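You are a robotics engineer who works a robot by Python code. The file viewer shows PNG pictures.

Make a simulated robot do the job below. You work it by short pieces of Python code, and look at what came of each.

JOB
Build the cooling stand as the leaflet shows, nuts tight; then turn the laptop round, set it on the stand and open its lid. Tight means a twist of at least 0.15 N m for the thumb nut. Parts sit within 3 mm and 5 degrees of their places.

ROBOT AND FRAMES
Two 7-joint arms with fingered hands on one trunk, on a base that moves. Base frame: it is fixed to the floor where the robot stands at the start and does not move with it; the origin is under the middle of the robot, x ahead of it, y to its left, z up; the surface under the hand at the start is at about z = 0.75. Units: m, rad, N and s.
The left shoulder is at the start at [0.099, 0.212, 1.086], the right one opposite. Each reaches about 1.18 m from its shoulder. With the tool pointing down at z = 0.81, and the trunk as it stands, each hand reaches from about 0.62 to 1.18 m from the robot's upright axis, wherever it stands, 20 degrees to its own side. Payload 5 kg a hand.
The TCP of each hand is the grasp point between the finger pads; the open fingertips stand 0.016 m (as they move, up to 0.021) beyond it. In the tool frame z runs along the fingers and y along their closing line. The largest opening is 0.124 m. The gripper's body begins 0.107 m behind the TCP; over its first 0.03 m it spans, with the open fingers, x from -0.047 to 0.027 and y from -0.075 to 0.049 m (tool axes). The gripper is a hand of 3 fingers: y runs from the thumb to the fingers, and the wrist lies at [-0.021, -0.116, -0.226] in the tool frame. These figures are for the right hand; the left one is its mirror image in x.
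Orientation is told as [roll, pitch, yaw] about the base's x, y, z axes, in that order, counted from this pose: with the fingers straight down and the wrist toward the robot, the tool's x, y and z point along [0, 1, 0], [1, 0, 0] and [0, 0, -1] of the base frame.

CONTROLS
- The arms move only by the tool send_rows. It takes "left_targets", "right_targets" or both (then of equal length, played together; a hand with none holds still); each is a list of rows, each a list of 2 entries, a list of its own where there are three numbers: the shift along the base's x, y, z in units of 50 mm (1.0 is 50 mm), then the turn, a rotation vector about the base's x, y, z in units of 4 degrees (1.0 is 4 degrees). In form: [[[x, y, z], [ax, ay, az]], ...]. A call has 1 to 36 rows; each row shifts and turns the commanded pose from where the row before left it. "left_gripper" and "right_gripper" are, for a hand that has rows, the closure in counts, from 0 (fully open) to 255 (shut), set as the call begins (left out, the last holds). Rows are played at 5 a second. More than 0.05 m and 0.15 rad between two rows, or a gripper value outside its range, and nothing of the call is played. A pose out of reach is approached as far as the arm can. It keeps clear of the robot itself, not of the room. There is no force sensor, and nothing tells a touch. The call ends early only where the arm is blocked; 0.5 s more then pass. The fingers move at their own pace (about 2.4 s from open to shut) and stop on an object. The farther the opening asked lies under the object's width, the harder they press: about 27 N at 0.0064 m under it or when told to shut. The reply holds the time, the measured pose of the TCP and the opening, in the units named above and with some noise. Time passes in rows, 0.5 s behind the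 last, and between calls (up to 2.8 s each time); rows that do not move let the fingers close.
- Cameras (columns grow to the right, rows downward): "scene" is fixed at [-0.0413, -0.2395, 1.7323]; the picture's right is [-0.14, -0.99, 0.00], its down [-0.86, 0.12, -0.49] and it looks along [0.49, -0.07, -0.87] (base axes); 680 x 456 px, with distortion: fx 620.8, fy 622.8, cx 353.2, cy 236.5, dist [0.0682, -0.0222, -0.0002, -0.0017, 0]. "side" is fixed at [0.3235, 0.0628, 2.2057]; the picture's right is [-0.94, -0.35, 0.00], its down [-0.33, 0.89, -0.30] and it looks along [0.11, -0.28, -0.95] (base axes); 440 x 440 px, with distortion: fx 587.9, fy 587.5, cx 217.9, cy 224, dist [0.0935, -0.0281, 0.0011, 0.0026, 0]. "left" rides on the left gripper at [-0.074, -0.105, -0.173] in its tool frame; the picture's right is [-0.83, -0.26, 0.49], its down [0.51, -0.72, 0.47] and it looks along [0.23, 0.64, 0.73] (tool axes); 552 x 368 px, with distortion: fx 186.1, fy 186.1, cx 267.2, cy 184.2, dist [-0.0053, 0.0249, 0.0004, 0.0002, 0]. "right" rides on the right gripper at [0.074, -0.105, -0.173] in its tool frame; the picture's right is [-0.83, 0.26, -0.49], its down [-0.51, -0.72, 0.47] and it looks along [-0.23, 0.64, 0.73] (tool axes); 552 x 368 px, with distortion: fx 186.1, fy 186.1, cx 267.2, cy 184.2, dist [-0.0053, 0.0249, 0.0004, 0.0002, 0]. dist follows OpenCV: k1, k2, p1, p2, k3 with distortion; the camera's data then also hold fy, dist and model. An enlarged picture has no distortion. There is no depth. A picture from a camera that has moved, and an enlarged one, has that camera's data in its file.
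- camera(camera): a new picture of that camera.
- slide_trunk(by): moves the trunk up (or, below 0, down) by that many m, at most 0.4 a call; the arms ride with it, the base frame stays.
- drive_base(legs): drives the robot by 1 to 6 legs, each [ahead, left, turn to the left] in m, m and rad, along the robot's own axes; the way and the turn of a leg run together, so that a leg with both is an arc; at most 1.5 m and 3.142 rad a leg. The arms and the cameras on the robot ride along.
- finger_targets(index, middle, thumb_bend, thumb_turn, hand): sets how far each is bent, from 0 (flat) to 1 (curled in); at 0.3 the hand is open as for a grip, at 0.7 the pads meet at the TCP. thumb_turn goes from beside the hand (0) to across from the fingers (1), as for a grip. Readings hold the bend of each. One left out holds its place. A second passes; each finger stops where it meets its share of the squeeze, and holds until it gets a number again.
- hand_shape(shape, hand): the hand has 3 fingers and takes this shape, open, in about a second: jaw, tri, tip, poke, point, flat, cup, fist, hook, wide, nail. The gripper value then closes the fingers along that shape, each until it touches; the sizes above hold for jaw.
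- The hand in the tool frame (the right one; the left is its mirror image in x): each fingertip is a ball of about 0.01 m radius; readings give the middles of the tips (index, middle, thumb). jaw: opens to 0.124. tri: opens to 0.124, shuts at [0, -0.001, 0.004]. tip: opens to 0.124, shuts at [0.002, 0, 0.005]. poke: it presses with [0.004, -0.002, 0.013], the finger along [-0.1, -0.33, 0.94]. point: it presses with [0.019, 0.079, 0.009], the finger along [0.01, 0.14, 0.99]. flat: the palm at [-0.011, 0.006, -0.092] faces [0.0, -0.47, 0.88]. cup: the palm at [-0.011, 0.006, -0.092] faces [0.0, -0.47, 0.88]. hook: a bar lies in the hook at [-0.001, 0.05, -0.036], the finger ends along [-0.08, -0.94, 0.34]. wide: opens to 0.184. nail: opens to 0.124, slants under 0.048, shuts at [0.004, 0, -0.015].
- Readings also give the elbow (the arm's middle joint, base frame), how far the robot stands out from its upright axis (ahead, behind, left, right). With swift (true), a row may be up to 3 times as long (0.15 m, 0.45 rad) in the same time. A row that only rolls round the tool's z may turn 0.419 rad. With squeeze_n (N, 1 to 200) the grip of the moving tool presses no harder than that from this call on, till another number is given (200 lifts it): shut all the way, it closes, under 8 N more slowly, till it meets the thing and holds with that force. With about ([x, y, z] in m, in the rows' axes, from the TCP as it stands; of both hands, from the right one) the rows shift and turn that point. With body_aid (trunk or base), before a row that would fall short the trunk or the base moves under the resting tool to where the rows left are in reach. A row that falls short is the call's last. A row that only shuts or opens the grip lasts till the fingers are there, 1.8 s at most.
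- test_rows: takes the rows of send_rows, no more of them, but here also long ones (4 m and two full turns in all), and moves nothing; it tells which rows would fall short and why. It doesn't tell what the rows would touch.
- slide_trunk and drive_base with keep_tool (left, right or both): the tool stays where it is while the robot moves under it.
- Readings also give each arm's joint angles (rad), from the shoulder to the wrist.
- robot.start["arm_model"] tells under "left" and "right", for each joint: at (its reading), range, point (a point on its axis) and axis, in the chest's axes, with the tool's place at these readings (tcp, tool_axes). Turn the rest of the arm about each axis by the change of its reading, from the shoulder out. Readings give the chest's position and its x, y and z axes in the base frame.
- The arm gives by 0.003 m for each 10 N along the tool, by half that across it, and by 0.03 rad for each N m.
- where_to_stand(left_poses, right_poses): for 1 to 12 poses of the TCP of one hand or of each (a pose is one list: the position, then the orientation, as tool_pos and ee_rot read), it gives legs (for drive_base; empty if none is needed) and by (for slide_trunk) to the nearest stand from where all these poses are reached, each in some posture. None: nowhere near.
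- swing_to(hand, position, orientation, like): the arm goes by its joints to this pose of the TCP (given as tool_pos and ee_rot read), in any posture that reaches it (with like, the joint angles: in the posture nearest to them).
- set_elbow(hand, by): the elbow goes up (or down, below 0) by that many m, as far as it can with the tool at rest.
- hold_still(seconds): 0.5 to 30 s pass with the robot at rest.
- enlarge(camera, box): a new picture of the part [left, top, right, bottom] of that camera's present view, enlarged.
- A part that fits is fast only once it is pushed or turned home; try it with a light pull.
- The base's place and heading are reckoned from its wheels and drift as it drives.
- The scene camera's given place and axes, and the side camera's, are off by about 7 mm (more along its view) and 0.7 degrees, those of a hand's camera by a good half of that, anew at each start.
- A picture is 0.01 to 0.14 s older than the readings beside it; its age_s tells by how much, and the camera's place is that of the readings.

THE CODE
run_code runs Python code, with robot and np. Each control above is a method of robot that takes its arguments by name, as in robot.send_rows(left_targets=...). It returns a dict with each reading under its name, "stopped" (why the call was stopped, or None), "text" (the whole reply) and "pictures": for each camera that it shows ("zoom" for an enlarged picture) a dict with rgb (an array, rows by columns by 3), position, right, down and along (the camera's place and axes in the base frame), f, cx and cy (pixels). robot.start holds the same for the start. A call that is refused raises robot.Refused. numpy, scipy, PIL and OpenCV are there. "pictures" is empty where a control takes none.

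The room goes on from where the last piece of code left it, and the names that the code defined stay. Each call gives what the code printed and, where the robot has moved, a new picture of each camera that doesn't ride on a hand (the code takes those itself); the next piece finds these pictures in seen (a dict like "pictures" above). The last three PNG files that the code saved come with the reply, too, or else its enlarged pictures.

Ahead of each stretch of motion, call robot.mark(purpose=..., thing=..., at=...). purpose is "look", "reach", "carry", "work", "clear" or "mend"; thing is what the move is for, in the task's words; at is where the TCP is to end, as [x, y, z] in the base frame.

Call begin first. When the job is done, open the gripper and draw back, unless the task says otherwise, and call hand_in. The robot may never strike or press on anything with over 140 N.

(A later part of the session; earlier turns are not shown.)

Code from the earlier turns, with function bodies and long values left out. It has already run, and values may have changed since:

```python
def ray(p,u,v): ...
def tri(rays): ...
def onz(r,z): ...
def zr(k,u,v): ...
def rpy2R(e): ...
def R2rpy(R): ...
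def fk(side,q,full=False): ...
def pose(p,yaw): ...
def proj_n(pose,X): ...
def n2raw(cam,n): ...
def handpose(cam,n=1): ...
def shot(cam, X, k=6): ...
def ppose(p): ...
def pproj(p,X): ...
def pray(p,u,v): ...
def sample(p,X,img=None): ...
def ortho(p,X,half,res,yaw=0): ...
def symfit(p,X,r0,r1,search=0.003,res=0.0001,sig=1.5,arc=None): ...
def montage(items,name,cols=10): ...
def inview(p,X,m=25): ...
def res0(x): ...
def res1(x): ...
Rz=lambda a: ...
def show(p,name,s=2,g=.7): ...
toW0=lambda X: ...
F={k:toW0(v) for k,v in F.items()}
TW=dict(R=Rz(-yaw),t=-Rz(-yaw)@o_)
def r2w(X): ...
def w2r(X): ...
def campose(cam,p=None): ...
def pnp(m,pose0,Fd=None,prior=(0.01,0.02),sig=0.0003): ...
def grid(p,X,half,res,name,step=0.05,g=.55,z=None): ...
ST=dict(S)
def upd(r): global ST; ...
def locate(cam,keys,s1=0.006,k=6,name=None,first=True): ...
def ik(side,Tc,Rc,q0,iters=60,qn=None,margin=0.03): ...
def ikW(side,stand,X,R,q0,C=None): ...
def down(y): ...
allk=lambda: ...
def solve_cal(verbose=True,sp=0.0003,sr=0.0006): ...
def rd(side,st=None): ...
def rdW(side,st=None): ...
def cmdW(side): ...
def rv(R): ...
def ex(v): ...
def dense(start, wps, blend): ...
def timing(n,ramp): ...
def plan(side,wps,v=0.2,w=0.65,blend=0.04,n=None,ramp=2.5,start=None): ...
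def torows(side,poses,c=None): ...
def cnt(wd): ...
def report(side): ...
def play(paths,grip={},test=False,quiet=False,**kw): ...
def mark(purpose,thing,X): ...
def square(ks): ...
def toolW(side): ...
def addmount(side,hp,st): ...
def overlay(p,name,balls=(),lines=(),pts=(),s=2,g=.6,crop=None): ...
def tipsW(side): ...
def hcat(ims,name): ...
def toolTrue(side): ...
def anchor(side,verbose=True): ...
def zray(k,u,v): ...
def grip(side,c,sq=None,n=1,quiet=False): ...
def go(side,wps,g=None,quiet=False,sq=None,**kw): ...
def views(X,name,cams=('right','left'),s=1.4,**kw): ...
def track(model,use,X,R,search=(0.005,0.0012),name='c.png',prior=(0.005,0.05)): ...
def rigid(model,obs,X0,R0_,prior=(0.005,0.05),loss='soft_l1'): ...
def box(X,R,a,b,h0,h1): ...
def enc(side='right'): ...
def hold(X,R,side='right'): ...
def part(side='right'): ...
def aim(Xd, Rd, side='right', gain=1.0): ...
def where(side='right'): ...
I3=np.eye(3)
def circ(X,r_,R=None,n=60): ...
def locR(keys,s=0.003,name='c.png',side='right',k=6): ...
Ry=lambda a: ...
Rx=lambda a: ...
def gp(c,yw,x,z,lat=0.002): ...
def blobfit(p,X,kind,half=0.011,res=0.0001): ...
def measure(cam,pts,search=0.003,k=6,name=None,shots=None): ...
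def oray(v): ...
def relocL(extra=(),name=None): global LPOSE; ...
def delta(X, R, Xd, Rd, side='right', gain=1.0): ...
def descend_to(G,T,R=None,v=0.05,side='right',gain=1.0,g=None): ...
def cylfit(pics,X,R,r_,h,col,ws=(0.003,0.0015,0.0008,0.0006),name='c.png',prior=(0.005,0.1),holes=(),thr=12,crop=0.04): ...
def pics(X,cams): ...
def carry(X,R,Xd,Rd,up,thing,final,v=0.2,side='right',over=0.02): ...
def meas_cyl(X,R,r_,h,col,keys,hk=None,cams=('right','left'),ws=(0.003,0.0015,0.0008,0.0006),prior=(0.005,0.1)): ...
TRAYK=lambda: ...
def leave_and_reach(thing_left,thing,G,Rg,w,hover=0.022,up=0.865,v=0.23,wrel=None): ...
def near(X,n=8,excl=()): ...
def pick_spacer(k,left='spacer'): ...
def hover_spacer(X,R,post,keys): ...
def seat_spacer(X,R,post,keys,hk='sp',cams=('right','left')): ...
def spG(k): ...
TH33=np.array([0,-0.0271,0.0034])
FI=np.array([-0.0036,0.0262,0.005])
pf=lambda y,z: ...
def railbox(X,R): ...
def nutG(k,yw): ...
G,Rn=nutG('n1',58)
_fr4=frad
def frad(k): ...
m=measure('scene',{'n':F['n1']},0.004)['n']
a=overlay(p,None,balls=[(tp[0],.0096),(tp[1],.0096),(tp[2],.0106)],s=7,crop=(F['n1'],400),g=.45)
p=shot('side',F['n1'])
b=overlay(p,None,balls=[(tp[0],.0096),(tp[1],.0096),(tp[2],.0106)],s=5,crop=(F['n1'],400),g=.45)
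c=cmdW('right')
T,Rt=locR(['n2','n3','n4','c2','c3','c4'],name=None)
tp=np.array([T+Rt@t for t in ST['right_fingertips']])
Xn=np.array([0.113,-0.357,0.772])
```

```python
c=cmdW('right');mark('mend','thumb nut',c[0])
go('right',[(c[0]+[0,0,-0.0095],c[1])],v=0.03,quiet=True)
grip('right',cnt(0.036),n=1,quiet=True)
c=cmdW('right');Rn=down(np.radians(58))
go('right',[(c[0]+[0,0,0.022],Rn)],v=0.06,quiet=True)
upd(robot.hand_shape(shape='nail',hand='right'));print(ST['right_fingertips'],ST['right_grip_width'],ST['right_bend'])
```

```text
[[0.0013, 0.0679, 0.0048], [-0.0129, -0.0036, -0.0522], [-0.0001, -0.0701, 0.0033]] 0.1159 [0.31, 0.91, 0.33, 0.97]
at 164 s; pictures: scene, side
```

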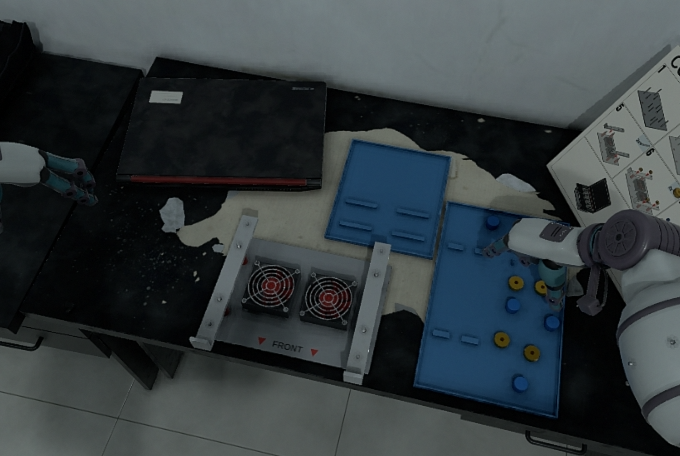

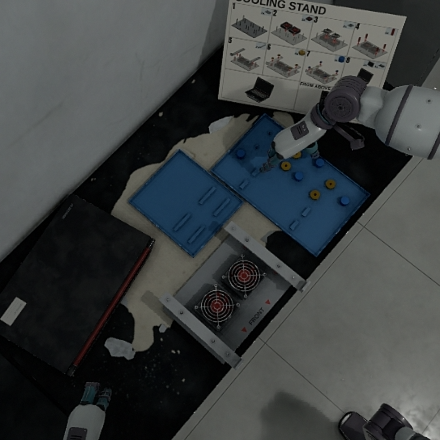

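```python
grip('right',cnt(0.036),n=1)
m=measure('scene',{'n':F['n1']},0.006)['n'];m2=measure('side',{'n':F['n1']},0.006)['n'];print(m['W']*1000,m2['W']*1000);F['n1']=m['W']
T,Rt=locR(['n2','n3','n4','c2','c3','c4'],name=None);tp=np.array([T+Rt@t for t in ST['right_fingertips']]);print(tp*1000)
B=[(tp[0],.0096),(tp[2],.0106)]
p=shot('scene',T);overlay(p,'a.png',balls=B,s=4,crop=(T,450),g=.45)
p=shot('right',T);overlay(p,'b.png',balls=B,s=2.4,g=.45)
p=shot('left',T);overlay(p,'c.png',balls=B,s=5,crop=(T,450),g=.45)
```

```text
t 168.5
right W [ 107.3 -356.1  795.1] rpy [-0.4  0.1 58.2] err [-2.6 -0.5  1.7] [-0.28 -0.29  0.23] w 0.0359 q [1.091, 1.028, -0.845, 1.445, 1.669, -0.998, -0.915]
[[0.0033, 0.028, -0.0155], [-0.0123, -0.0033, -0.0564], [0.0032, -0.029, -0.0169]] [0.7, 0.93, 0.5, 1.0]
[ 113.8761 -355.6279  760.1384] [ 113.9008 -355.5812  760.1384]
locR ['n3', 'n4', 'c2', 'c3', 'c4'] true-enc [ 0.52 -0.27  0.01 -0.38 -0.73 -0.62]
  true [ 109.43 -355.78  793.3 ] [-0.43 -0.05 58.13] true-cmd [-0.49 -0.17 -0.05] [-0.18 -0.4   0.13]
[[ 121.3002 -330.2108  808.8059]
 [ 117.7405 -364.8985  849.7931]
 [  91.2825 -378.6679  810.1527]]
Traceback (most recent call last):
  File "code92", line 8, in <module>
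    p=shot('left',T);overlay(p,'c.png',balls=B,s=5,crop=(T,450),g=.45)
  File "code9", line 27, in shot
    pose=campose(cam,HP.get(cam)); W,H=SZ[cam]
  File "code14", line 13, in campose
    if 'Wpose' in p: return p['Wpose']
       ^^^^^^^^^^^^
TypeError: argument of type 'NoneType' is not iterable
at 169 s; pictures: scene, side, a.png, b.png
```

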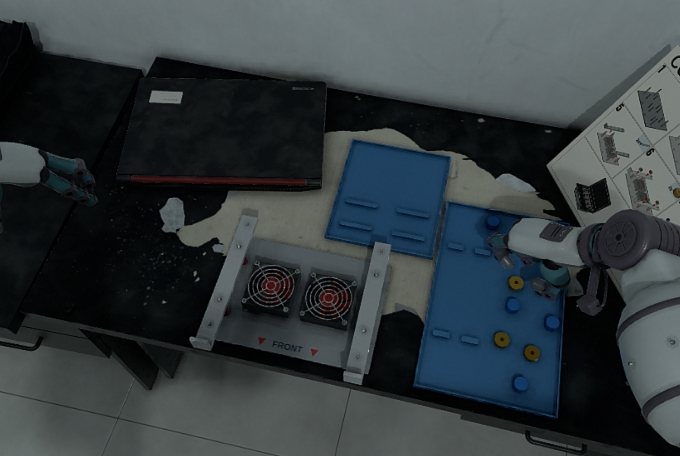

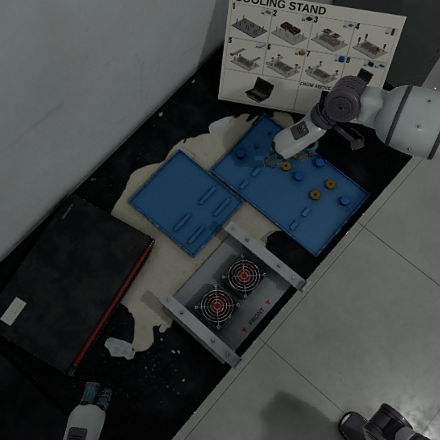

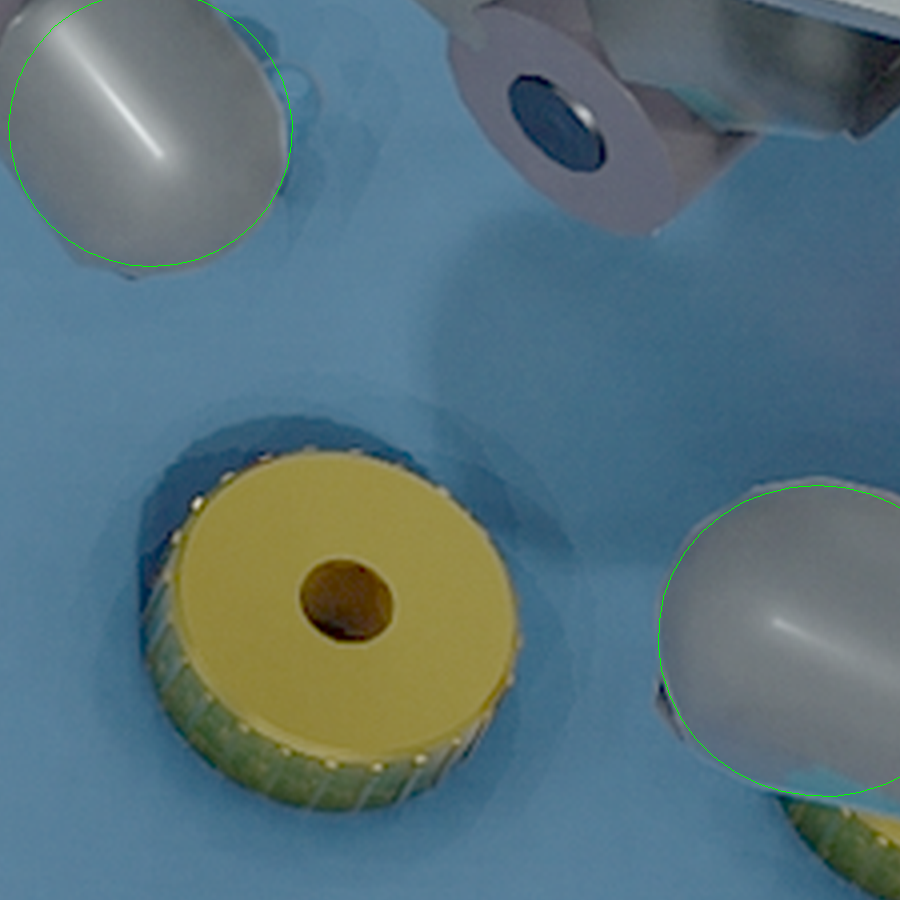

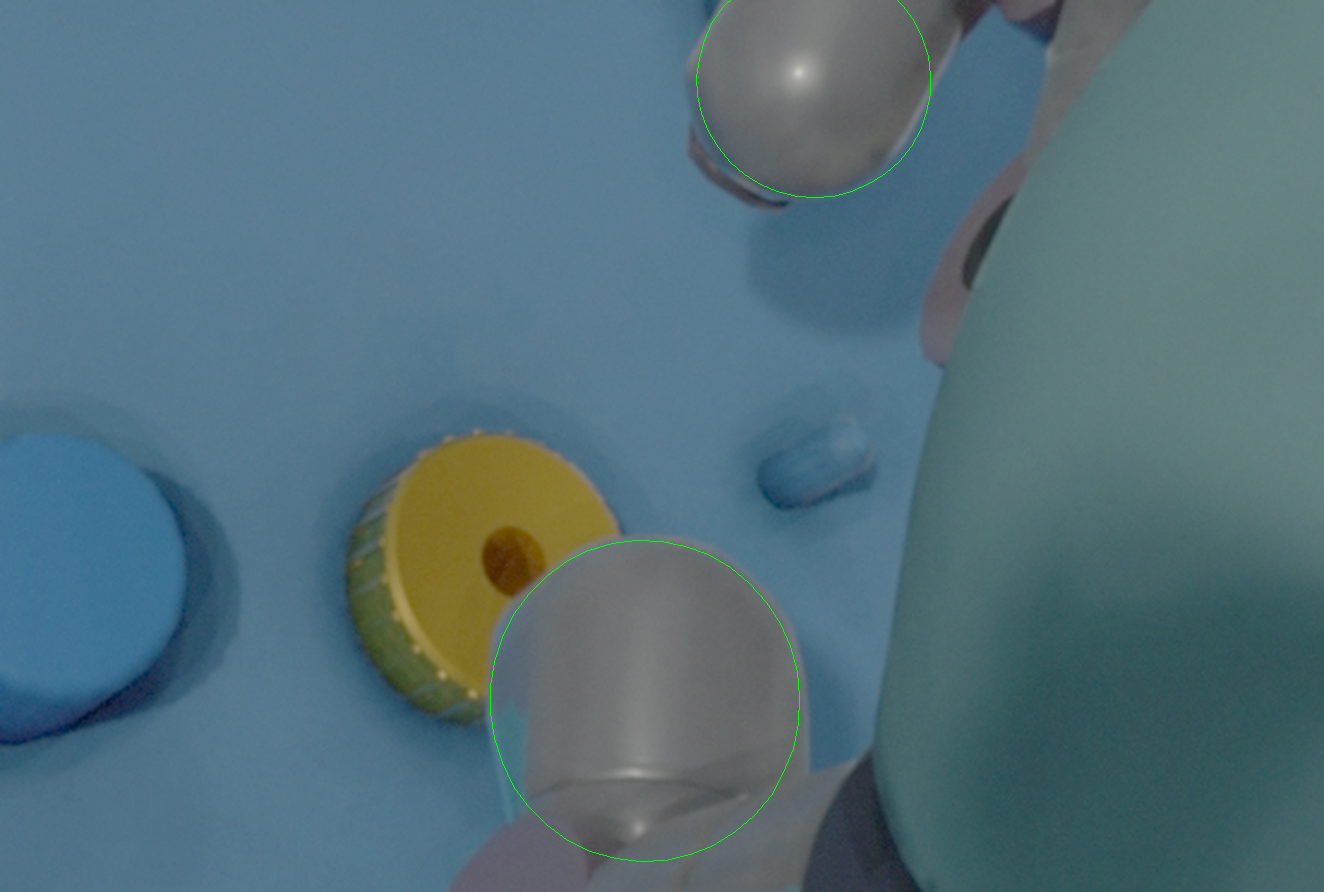

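```python
import inspect
print({k:np.round(np.array(v)*1000,1).tolist() for k,v in F.items()})
```

```text
{'n1': [113.9, -355.6, 760.1], 'n2': [115.6, -400.4, 760.2], 'n3': [4.8, -342.7, 760.1], 'n4': [-6.9, -392.6, 760.1], 'c1': [226.1, -302.0, 765.2], 'c2': [68.9, -354.2, 765.2], 'c3': [52.1, -420.1, 765.2], 'c4': [-63.2, -378.3, 765.2], 'postBL': [50.0, 120.0, 816.3], 'postBR': [50.1, -120.0, 816.3], 'postFL': [-50.0, 120.0, 816.3], 'postFR': [-50.0, -120.0, 816.3], 'tipB1': [35.8, 85.8, 795.0], 'tipB2': [35.7, 14.2, 795.0], 'tipB3': [35.8, -14.3, 795.0], 'tipB4': [35.7, -85.7, 795.0], 'tipF1': [-35.8, 85.7, 795.0], 'tipF2': [-35.8, 14.2, 795.0], 'tipF3': [-35.7, -14.2, 795.0], 'tipF4': [-35.7, -85.7, 795.0], 'pinB1': [35.8, 85.8, 761.7], 'pinB2': [35.7, 14.2, 761.7], 'pinB3': [35.8, -14.3, 761.7], 'pinB4': [35.7, -85.7, 761.7], 'pinF1': [-35.8, 85.7, 761.7], 'pinF2': [-35.8, 14.2, 761.7], 'pinF3': [-35.7, -14.2, 761.7], 'pinF4': [-35.7, -85.7, 761.7], 'b1': [11.0, 197.4, 745.9], 'b2': [1.1, 189.2, 745.9], 'b3': [52.3, 195.1, 745.8], 'b4': [-52.3, 230.0, 745.9], 'b5': [-33.6, 265.8, 745.8], 'b6': [-62.4, 259.9, 745.6], 'TL': [-84.2, 45.0, 754.1], 'TR': [-84.2, -45.0, 754.1]}
at 169 s; pictures: none, as the robot has not moved
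```

```python
T,Rt=locR(['n1','n2','n3','n4','c1','c2','c3','c4'],name=None)
p=shot('right',F['n1']+[0,0,0.01],k=2.5)
tips=ST['right_fingertips'];print(tips, ST['right_bend'])
overlay(p,'a.png',s=2)
```

```text
locR ['n1', 'n3', 'n4', 'c2', 'c3', 'c4'] true-enc [ 0.54 -0.33 -0.06 -0.57 -0.31 -1.02]
  true [ 109.45 -355.84  793.23] [-0.42 -0.03 58.11] true-cmd [-0.46 -0.22 -0.12] [-0.19 -0.37  0.11]
[[0.0033, 0.028, -0.0155], [-0.0123, -0.0033, -0.0564], [0.0032, -0.029, -0.0169]] [0.7, 0.93, 0.5, 1.0]
at 169 s; pictures: a.png
```

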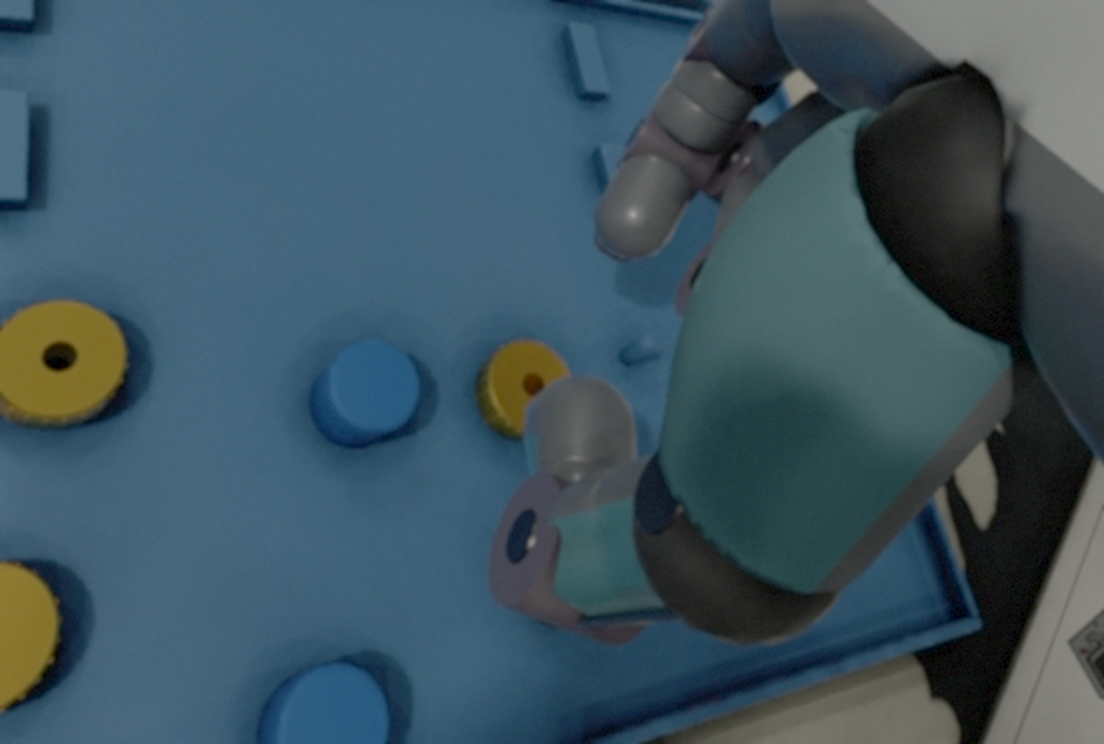

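```python
NP=np.array([0.0032,-0.0005,0.0])
def nailG(k,yw,z=0.7485):
    Rn=down(np.radians(yw));G=F[k]-Rn@NP;G[2]=z;return G,Rn
G,Rn=nailG('n1',58)
mark('reach','thumb nut',G)
c=cmdW('right');d=G-T
go('right',[(c[0]+d*[1,1,0.4],c[1],0.008),(c[0]+d,c[1])],v=0.07)
print(ST['right_fingertips'],ST['right_bend'])
T,Rt=locR(['n3','n4','c2','c3','c4'],name=None)
views(F['n1'],'a.png',cams=('right','scene'),s=1.4)
```

```text
t 170.1
right W [ 115.1 -357.6  749.1] rpy [-0.3 -0.  58.2] err [-2.2 -0.9  0.5] [-0.15 -0.3   0.17] w 0.0356 q [1.077, 0.976, -0.866, 1.354, 1.676, -0.963, -0.986]
[[0.0033, 0.028, -0.0155], [-0.0123, -0.0033, -0.0564], [0.0035, -0.0279, -0.0171]] [0.7, 0.93, 0.5, 1.0]
locR ['n3', 'n4', 'c2', 'c3'] true-enc [ 0.56 -1.34 -0.47  0.16 -0.54 -0.99]
  true [ 117.16 -356.65  748.2 ] [-0.3  -0.08 58.2 ] true-cmd [-0.16  0.03 -0.42] [-0.1 -0.3  0.2]
at 170 s; pictures: scene, side, a.png
```

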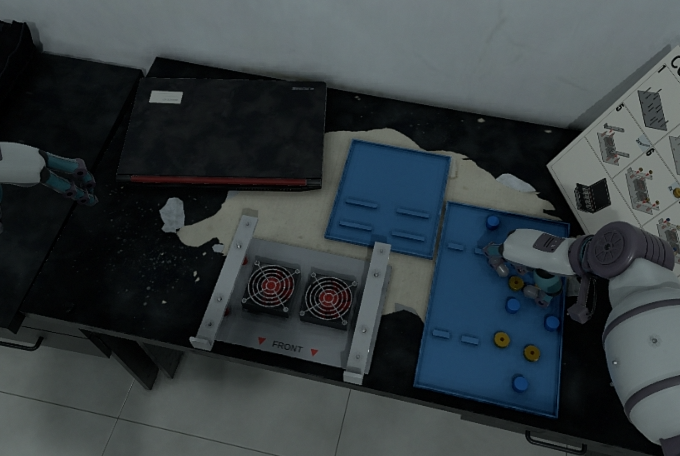

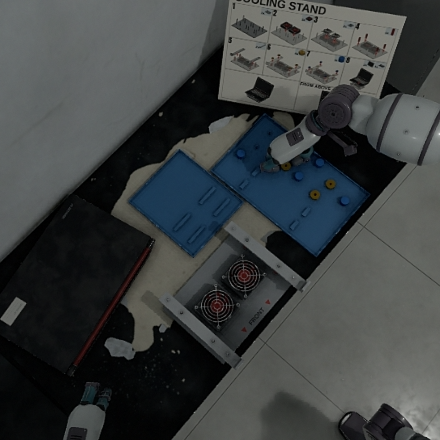

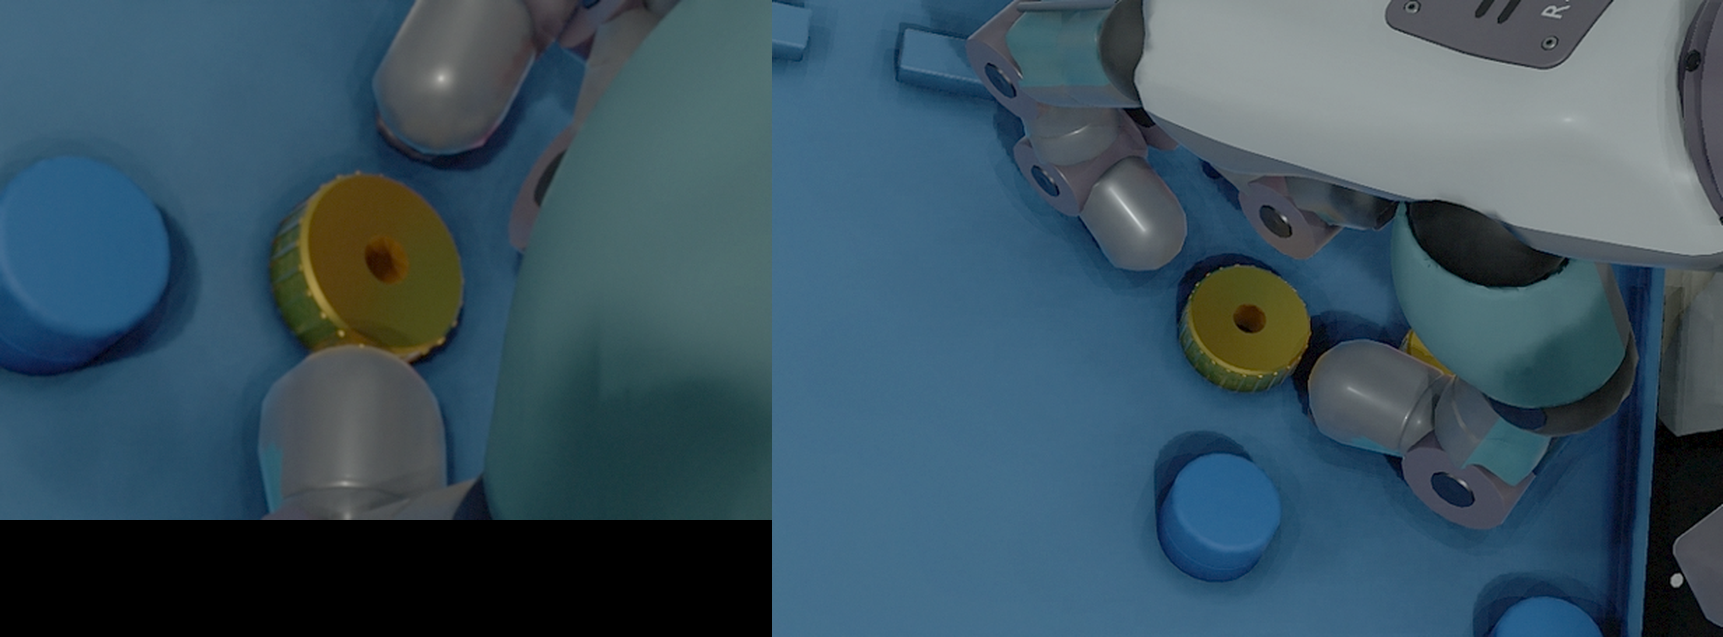

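```python
c=cmdW('right')
go('right',[(c[0]+[0,0,-0.0028],c[1])],v=0.03)
print(ST['right_fingertips'],ST['right_bend'])
T,Rt=locR(['n3','n4','c2','c3','c4'],name=None)
tips=np.array(ST['right_fingertips'])
views(F['n1'],'a.png',cams=('right','scene'),s=1.4,balls=[(T+Rt@tips[i],0.01) for i in (0,2)])
```

```text
t 170.7
right W [ 115.9 -357.2  748.1] rpy [-0.2  0.  58.2] err [-1.4 -0.5  2.3] [-0.14 -0.18  0.23] w 0.0356 q [1.075, 0.974, -0.866, 1.351, 1.676, -0.962, -0.988]
[[0.0033, 0.028, -0.0155], [-0.0123, -0.0033, -0.0564], [0.0035, -0.0279, -0.0171]] [0.7, 0.93, 0.5, 1.0]
locR ['n3', 'n4', 'c2', 'c3'] true-enc [-0.14 -0.09 -0.18  0.17 -0.52 -0.94]
  true [ 117.16 -356.51  746.36] [-0.37 -0.01 58.21] true-cmd [-0.15  0.17  0.54] [-0.19 -0.32  0.21]
at 171 s; pictures: scene, side, a.png
```

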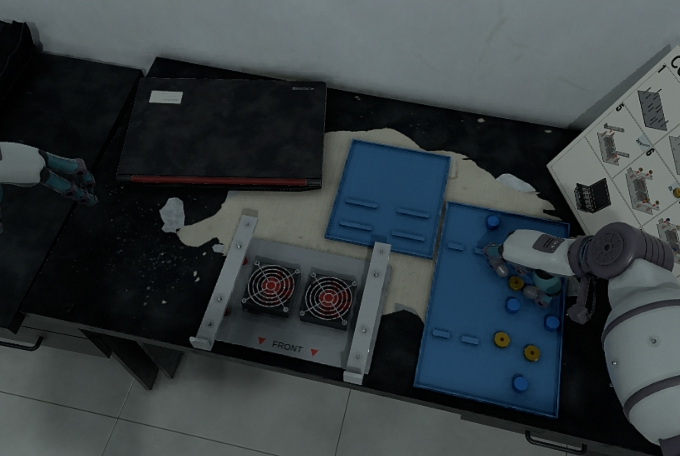

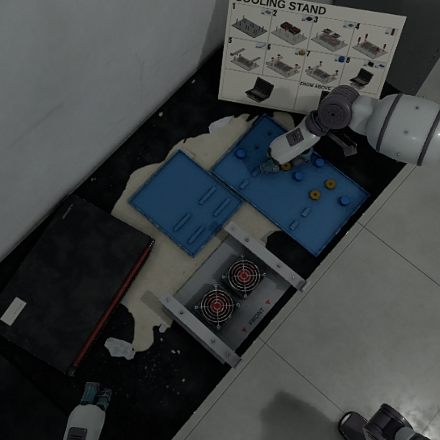

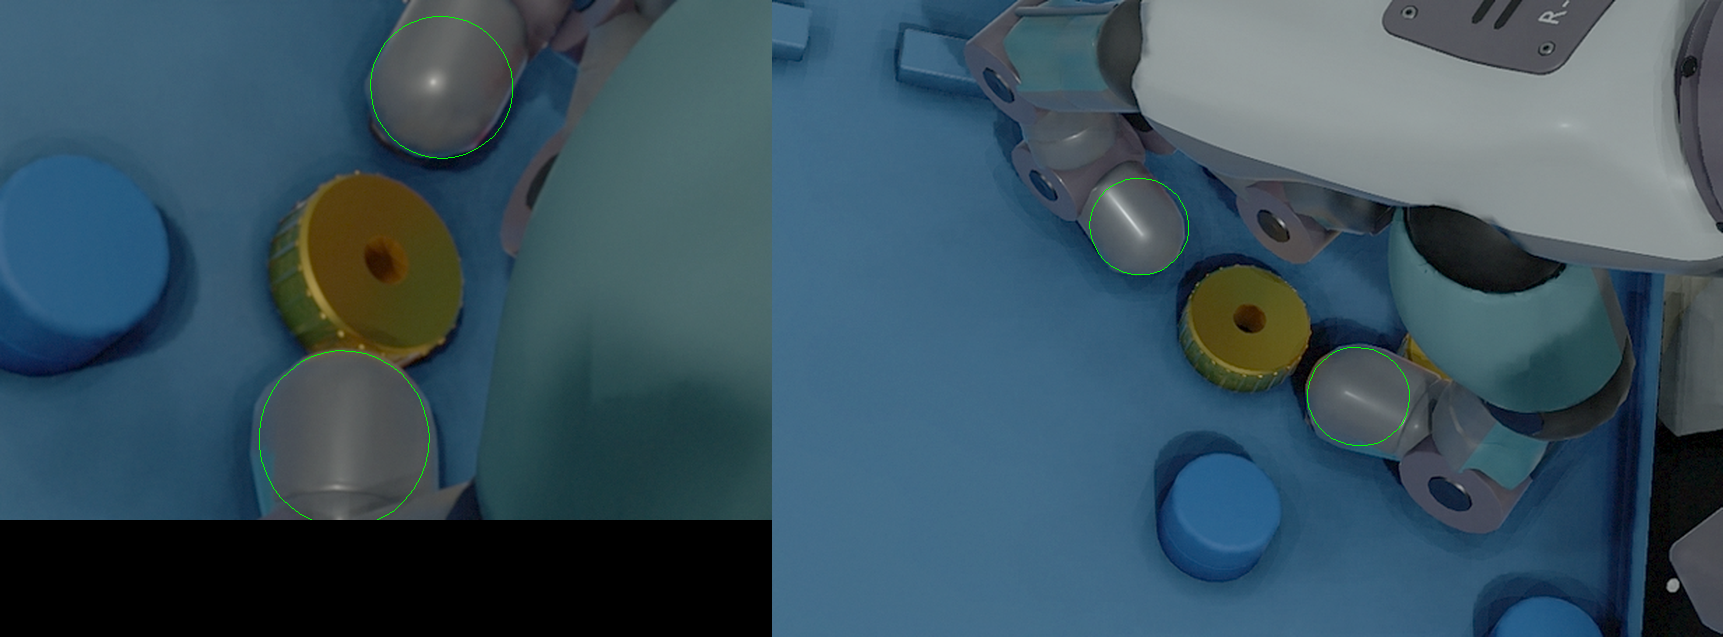

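```python
mark('reach','thumb nut',cmdW('right')[0])
grip('right',255,sq=5,n=4)
T,Rt=locR(['n3','n4','c2','c3','c4'],name=None)
tips=np.array(ST['right_fingertips'])
pp=pics(F['n1']-[0,0,0.005],('right','scene','side'))
X,R=cylfit(pp,F['n1'],I3,0.013,0.010,'yellow',name=None)
print('in tool',(Rt.T@(X-T)*1000).round(2))
views(F['n1'],'a.png',cams=('right','scene'),s=1.4,balls=[(T+Rt@tips[i],0.01) for i in (0,2)],lines=[circ(X,.013,R),circ(X-.01*R[:,2],.013,R)])
```

```text
t 172.7
right W [ 115.8 -357.1  747.7] rpy [-0.2  0.  58.2] err [-1.5 -0.4  1.9] [-0.14 -0.18  0.23] w 0.0176 q [1.073, 0.974, -0.866, 1.351, 1.674, -0.962, -0.988]
[[0.0054, 0.0178, -0.015], [-0.0127, -0.0037, -0.0679], [0.0032, -0.0224, -0.0166]] [0.73, 0.99, 0.5, 1.0]
locR ['n3', 'n4', 'c2', 'c3'] true-enc [-0.12 -0.14 -0.25  0.14 -0.49 -1.04]
  true [ 117.03 -356.57  745.95] [-0.37  0.01 58.2 ] true-cmd [-0.28  0.11  0.13] [-0.21 -0.31  0.2 ]
cyl top [ 113.03 -356.04  760.45] bottom [ 113.75 -356.37  750.49] tilt [-1.89 -4.1 ] n [6, 2, 12] med 0.07 dr -0.60 sd [0.19 0.18 0.44] [2.58 1.54]
in tool [  3.58  -1.66 -14.53]
at 173 s; pictures: scene, side, a.png
```

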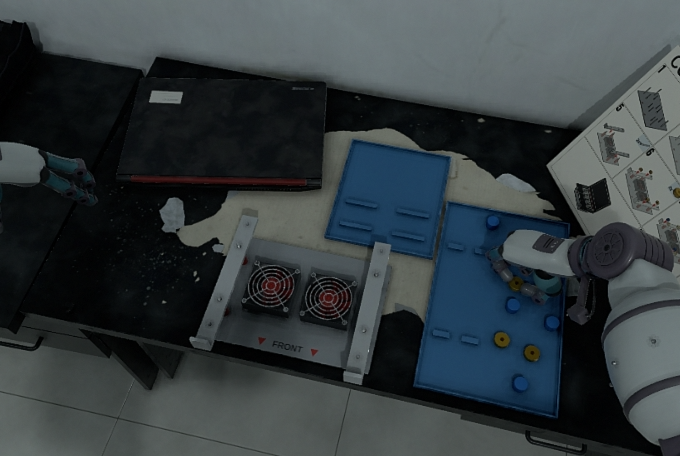

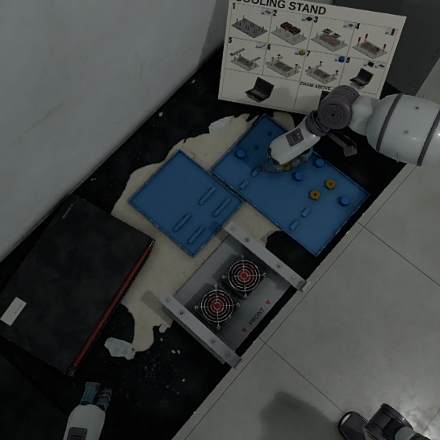

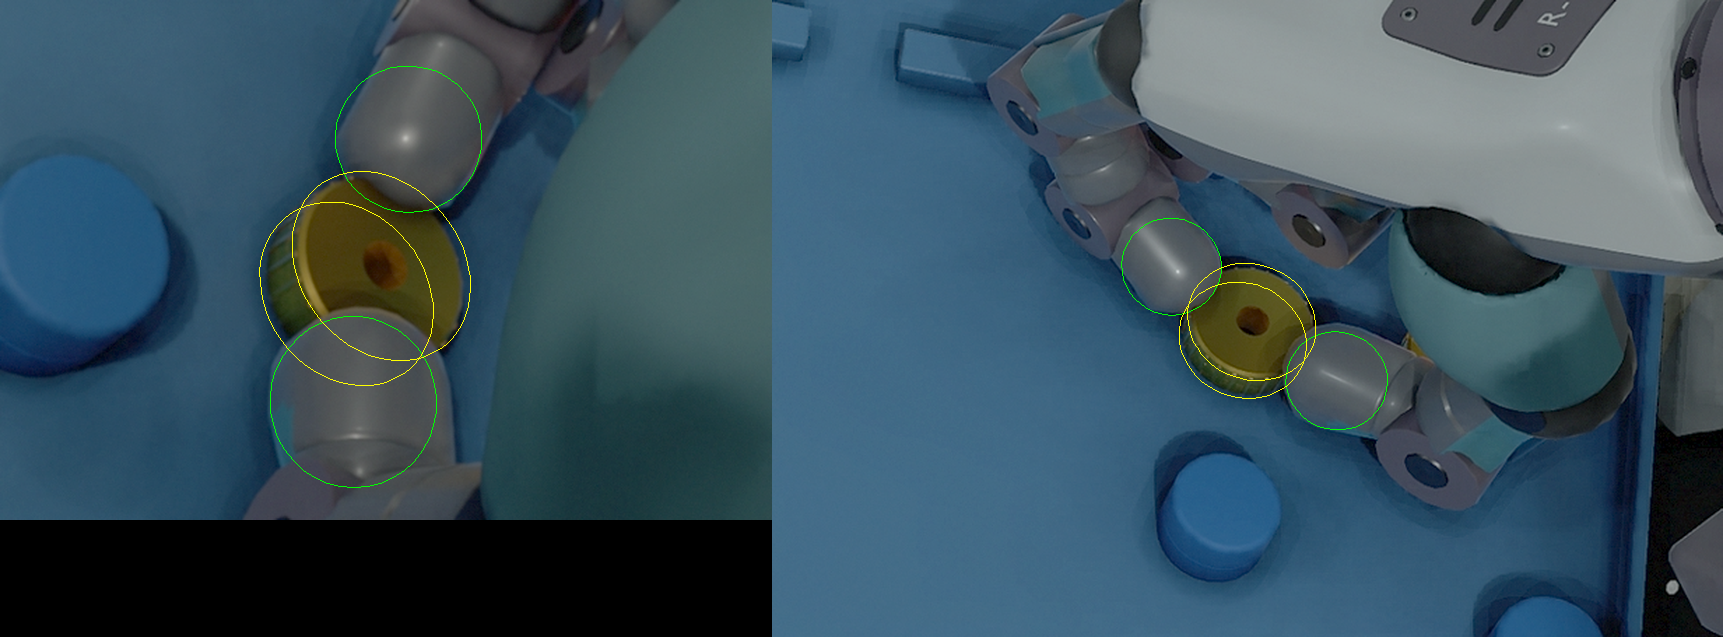

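```python
c=cmdW('right')
mark('carry','thumb nut',F['postBR']+[0,0,0.0])
go('right',[(c[0]+[0,0,0.040],c[1])],v=0.04)
print(ST['right_fingertips'],ST['right_bend'])
F.pop('n1',None)
T,Rt=locR(['n2','n3','n4','c2','c3','c4'],name=None)
tips=np.array(ST['right_fingertips'])
X=T+Rt@np.array([0.0036,-0.0017,-0.0145])
pp=pics(X-[0,0,0.005],('right','scene','side'))
X,R=cylfit(pp,X,I3,0.0125,0.010,'yellow',name=None,thr=8)
print('in tool',(Rt.T@(X-T)*1000).round(2))
views(X,'a.png',cams=('right','scene'),s=1.4,balls=[(T+Rt@tips[i],0.01) for i in (0,2)],lines=[circ(X,.0125,R),circ(X-.01*R[:,2],.0125,R)])
```

```text
t 174.8
right W [ 116.3 -355.4  788.4] rpy [-0.2  0.  58.2] err [-1.1  1.3  2.6] [-0.14 -0.18  0.23] w 0.0177 q [1.1, 1.007, -0.848, 1.408, 1.669, -1.002, -0.934]
[[0.0047, 0.0168, -0.0147], [-0.013, -0.0027, -0.0693], [0.0032, -0.0224, -0.0166]] [0.73, 1.0, 0.5, 1.0]
locR ['n3', 'n4', 'c2', 'c3', 'c4'] true-enc [ 0.03  0.06 -0.71 -0.21 -1.58 -2.21]
  true [ 117.58 -356.4   786.43] [-0.41 -0.04 58.15] true-cmd [0.26 0.28 0.61] [-0.18 -0.37  0.15]
cyl top [ 114.19 -356.08  800.75] bottom [ 113.67 -356.2   790.77] tilt [-0.72  2.97] n [34, 37, 25] med 0.06 dr -0.31 sd [0.12 0.16 0.17] [1.47 0.92]
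in tool [  2.94  -1.5  -14.35]
at 175 s; pictures: scene, side, a.png
```

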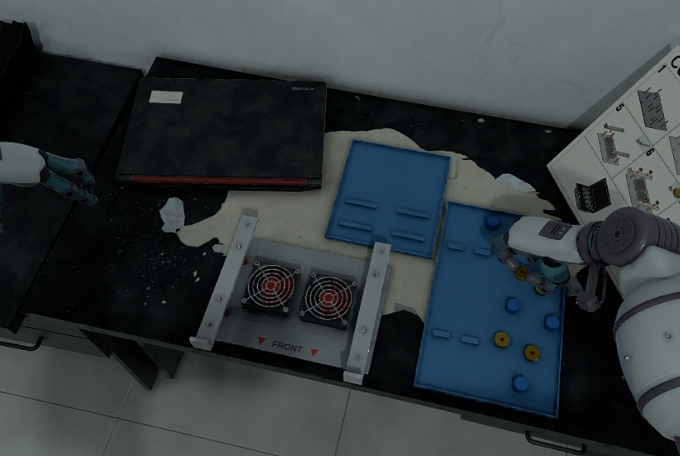

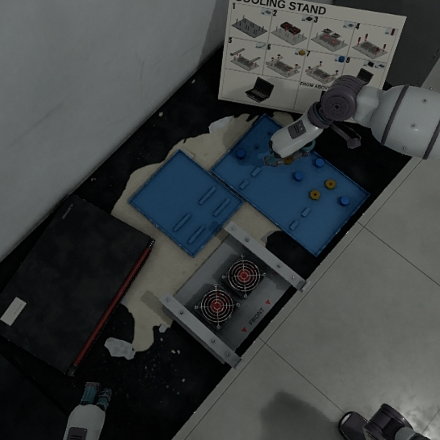

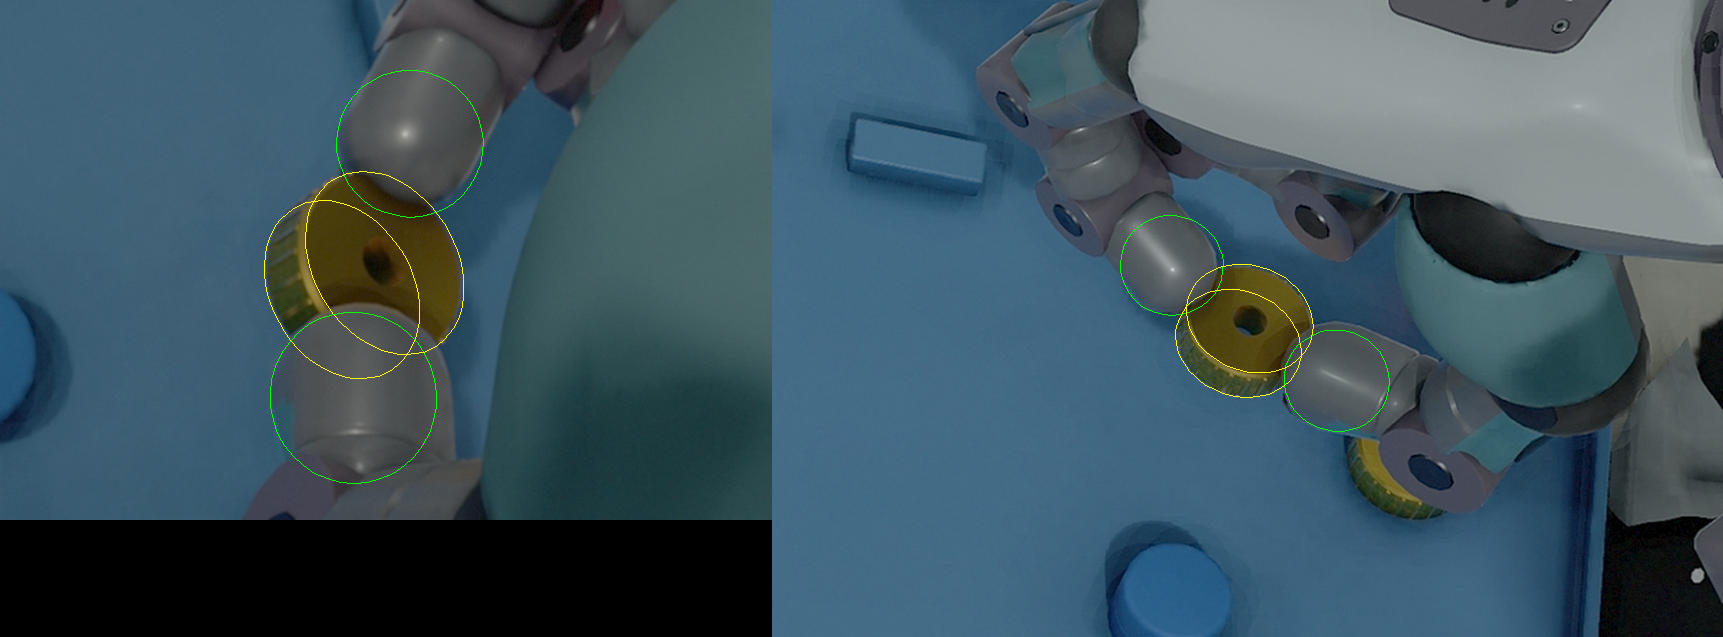

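```python
NT=Rt.T@(X-T)   # nut top centre in tool
def nutpose(P,yw,NT=NT):
    Rn=down(np.radians(yw));return np.array(P)-Rn@NT,Rn
def testseq(side,wps):
    # coarse long-row test
    c=cmdW(side);rows=[]
    for p,R_ in wps:
        d=TW['R'].T@(np.array(p)-c[0]);a=TW['R'].T@rv(R_@c[1].T)
        rows.append([(d/0.05).tolist(),(np.degrees(a)/4).tolist()]);c=(np.array(p),R_)
    r=robot.test_rows(**{side+'_targets':rows});return r['text']
for post in ['postBL','postBR']:
  for y0 in (200,225):
    P=F[post]+[0,0,0.013]
    wps=[(cmdW('right')[0]*[1,1,0]+[0,0,0.86],cmdW('right')[1])]
    wps+=[nutpose((P+X)/2*[1,1,0]+[0,0,0.875],(58+y0)/2),nutpose(P+[0,0,0.03],y0),nutpose(P,y0)]
    wps+=[nutpose(P-[0,0,0.01],y) for y in np.arange(y0,-121,-20)]
    print(post,y0,testseq('right',wps))
```

```text
postBL 200 right hand would fall short: row 21 (row 21: joint 6, 7 at its end (1 is at the shoulder); short by 0.003 m and 0.367 rad; another posture of the arm reaches the last pose; with body_aid the robot looks for a place from which the rows are in reach)
right fingertips at the last pose, as now bent (base frame): [[0.475, -0.123, 0.823], [0.48, -0.097, 0.878], [0.504, -0.096, 0.826]]
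postBL 225 right hand would fall short: row 22 (row 22: joint 6, 7 at its end (1 is at the shoulder); short by 0.002 m and 0.297 rad; another posture of the arm reaches the last pose; with body_aid the robot looks for a place from which the rows are in reach)
right fingertips at the last pose, as now bent (base frame): [[0.477, -0.124, 0.823], [0.478, -0.097, 0.878], [0.503, -0.095, 0.826]]
postBR 200 right hand would fall short: row 21 (row 21: joint 6, 7 at its end (1 is at the shoulder); short by 0.002 m and 0.192 rad; another posture of the arm reaches the last pose; with body_aid the robot looks for a place from which the rows are in reach)
right fingertips at the last pose, as now bent (base frame): [[0.392, -0.348, 0.823], [0.396, -0.322, 0.878], [0.421, -0.322, 0.826]]
postBR 225 right hand would fall short: row 22 (row 22: joint 6, 7 at its end (1 is at the shoulder); short by 0.001 m and 0.105 rad; another posture of the arm reaches the last pose; with body_aid the robot looks for a place from which the rows are in reach)
right fingertips at the last pose, as now bent (base frame): [[0.393, -0.349, 0.823], [0.395, -0.322, 0.878], [0.42, -0.32, 0.826]]
at 175 s; pictures: scene, side
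```

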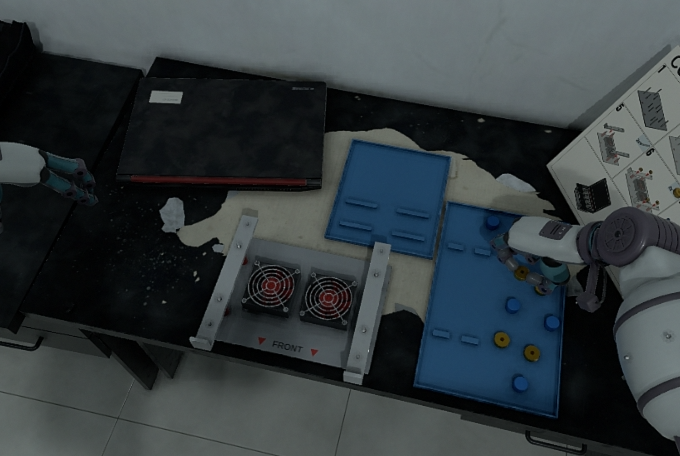

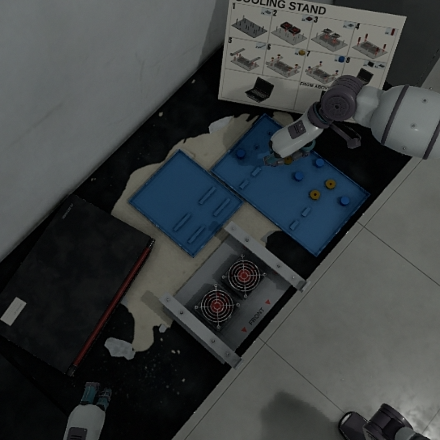

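```python
P=F['postBL']+[0,0,0.0145]
Tn,Rn=nutpose(P,200)
c=cmdW('right')
mark('carry','thumb nut',Tn-[0,0,0.005])
go('right',[([c[0][0]-0.01,c[0][1]+0.03,0.865],down(np.radians(72)),0.04),([0.08,-0.1,0.868],down(np.radians(135)),0.04),([Tn[0],Tn[1],0.862],Rn,0.025),(Tn,Rn)],v=0.2,w=0.8)
print(ST['right_fingertips'],ST['right_bend'])
relocL()
T,Rt=locR(['b1','b2','b3','b4','b5','b6','TL','TR','tipF1','tipF2','tipB1','tipB2','tipF3','tipB3','postFL'],name='c.png')
X=T+Rt@NT
views(X-[0,0,0.008],'a.png',cams=('right','left'),s=1.5,lines=[circ(X,.0125,I3),circ(X-[0,0,.01],.0125,I3)],pts=[F['postBL']])
```

```text
Traceback (most recent call last):
  File "code103", line 6, in <module>
    go('right',[([c[0][0]-0.01,c[0][1]+0.03,0.865],down(np.radians(72)),0.04),([0.08,-0.1,0.868],down(np.radians(135)),0.04),([Tn[0],Tn[1],0.862],Rn,0.025),(Tn,Rn)],v=0.2,w=0.8)
    ~~^^^^^^^^^^^^^^^^^^^^^^^^^^^^^^^^^^^^^^^^^^^^^^^^^^^^^^^^^^^^^^^^^^^^^^^^^^^^^^^^^^^^^^^^^^^^^^^^^^^^^^^^^^^^^^^^^^^^^^^^^^^^^^^^^^^^^^^^^^^^^^^^^^^^^^^^^^^^^^^^^^^^^^^^^^^
  File "code30", line 9, in go
    return play({side:plan(side,wps,**kw)},grip={} if g is None else {side:g},quiet=quiet,**k)
  File "code23", line 61, in play
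    r=upd(robot.send_rows(**args));CMD.update(new);C=dict(CMD);LOG.append((dict(CMD),dict(ST)))
          ~~~~~~~~~~~~~~~^^^^^^^^
Refused: row 4 steps farther than a row can; nothing moved
at 175 s; pictures: scene, side
```

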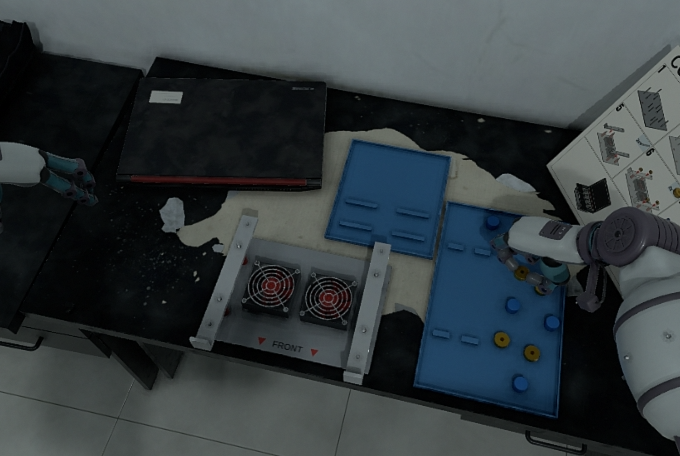

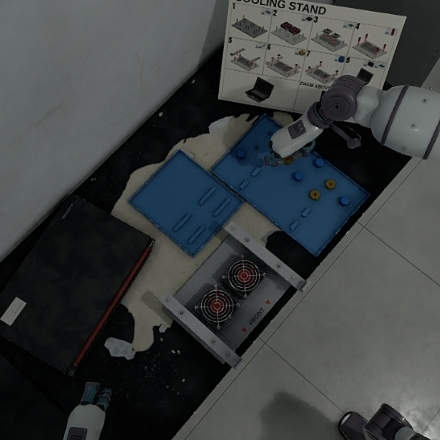

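```python
mark('carry','thumb nut',Tn-[0,0,0.005])
go('right',[([c[0][0]-0.01,c[0][1]+0.03,0.865],down(np.radians(72)),0.04),([0.08,-0.1,0.868],down(np.radians(135)),0.04),([Tn[0],Tn[1],0.862],Rn,0.025),(Tn,Rn)],v=0.2,w=0.7)
print(ST['right_fingertips'],ST['right_bend'])
relocL()
T,Rt=locR(['b1','b2','b3','b4','b5','b6','TL','TR','tipF1','tipF2','tipB1','tipB2','tipF3','tipB3','postFL'],name='c.png')
X=T+Rt@NT
views(X-[0,0,0.008],'a.png',cams=('right','left'),s=1.5,lines=[circ(X,.0125,I3),circ(X-[0,0,.01],.0125,I3)],pts=[F['postBL']])
```

```text
t 179.4
right W [ 44.  122.4 818.2] rpy [  -0.3    0.1 -160.1] err [-3.6  0.2  1.8] [ 0.35  0.03 -0.14] w 0.017 q [1.714, 0.11, -1.686, 1.136, 1.817, -1.826, -2.426]
[[0.0051, 0.0163, -0.0151], [-0.013, -0.0027, -0.0693], [0.0033, -0.022, -0.0161]] [0.73, 1.0, 0.5, 1.0]
left [-0.03 -0.33 -0.03  0.09 -0.03 -0.11] {'b1': 0.03, 'b2': 0.04, 'b3': 0.04, 'b4': 0.06, 'b6': 0.07, 'TR': 0.03}
locR ['b3', 'TL', 'TR', 'tipF1', 'tipF2', 'tipB2', 'tipF3'] true-enc [ 1.74 -1.04 -0.   -0.35  1.14 -1.18]
  true [ 46.79 123.18 817.45] [  -0.4    -0.03 -160.16] true-cmd [-0.79  0.92  1.  ] [ 0.36  0.16 -0.16]
at 179 s; pictures: scene, side, c.png, a.png
```

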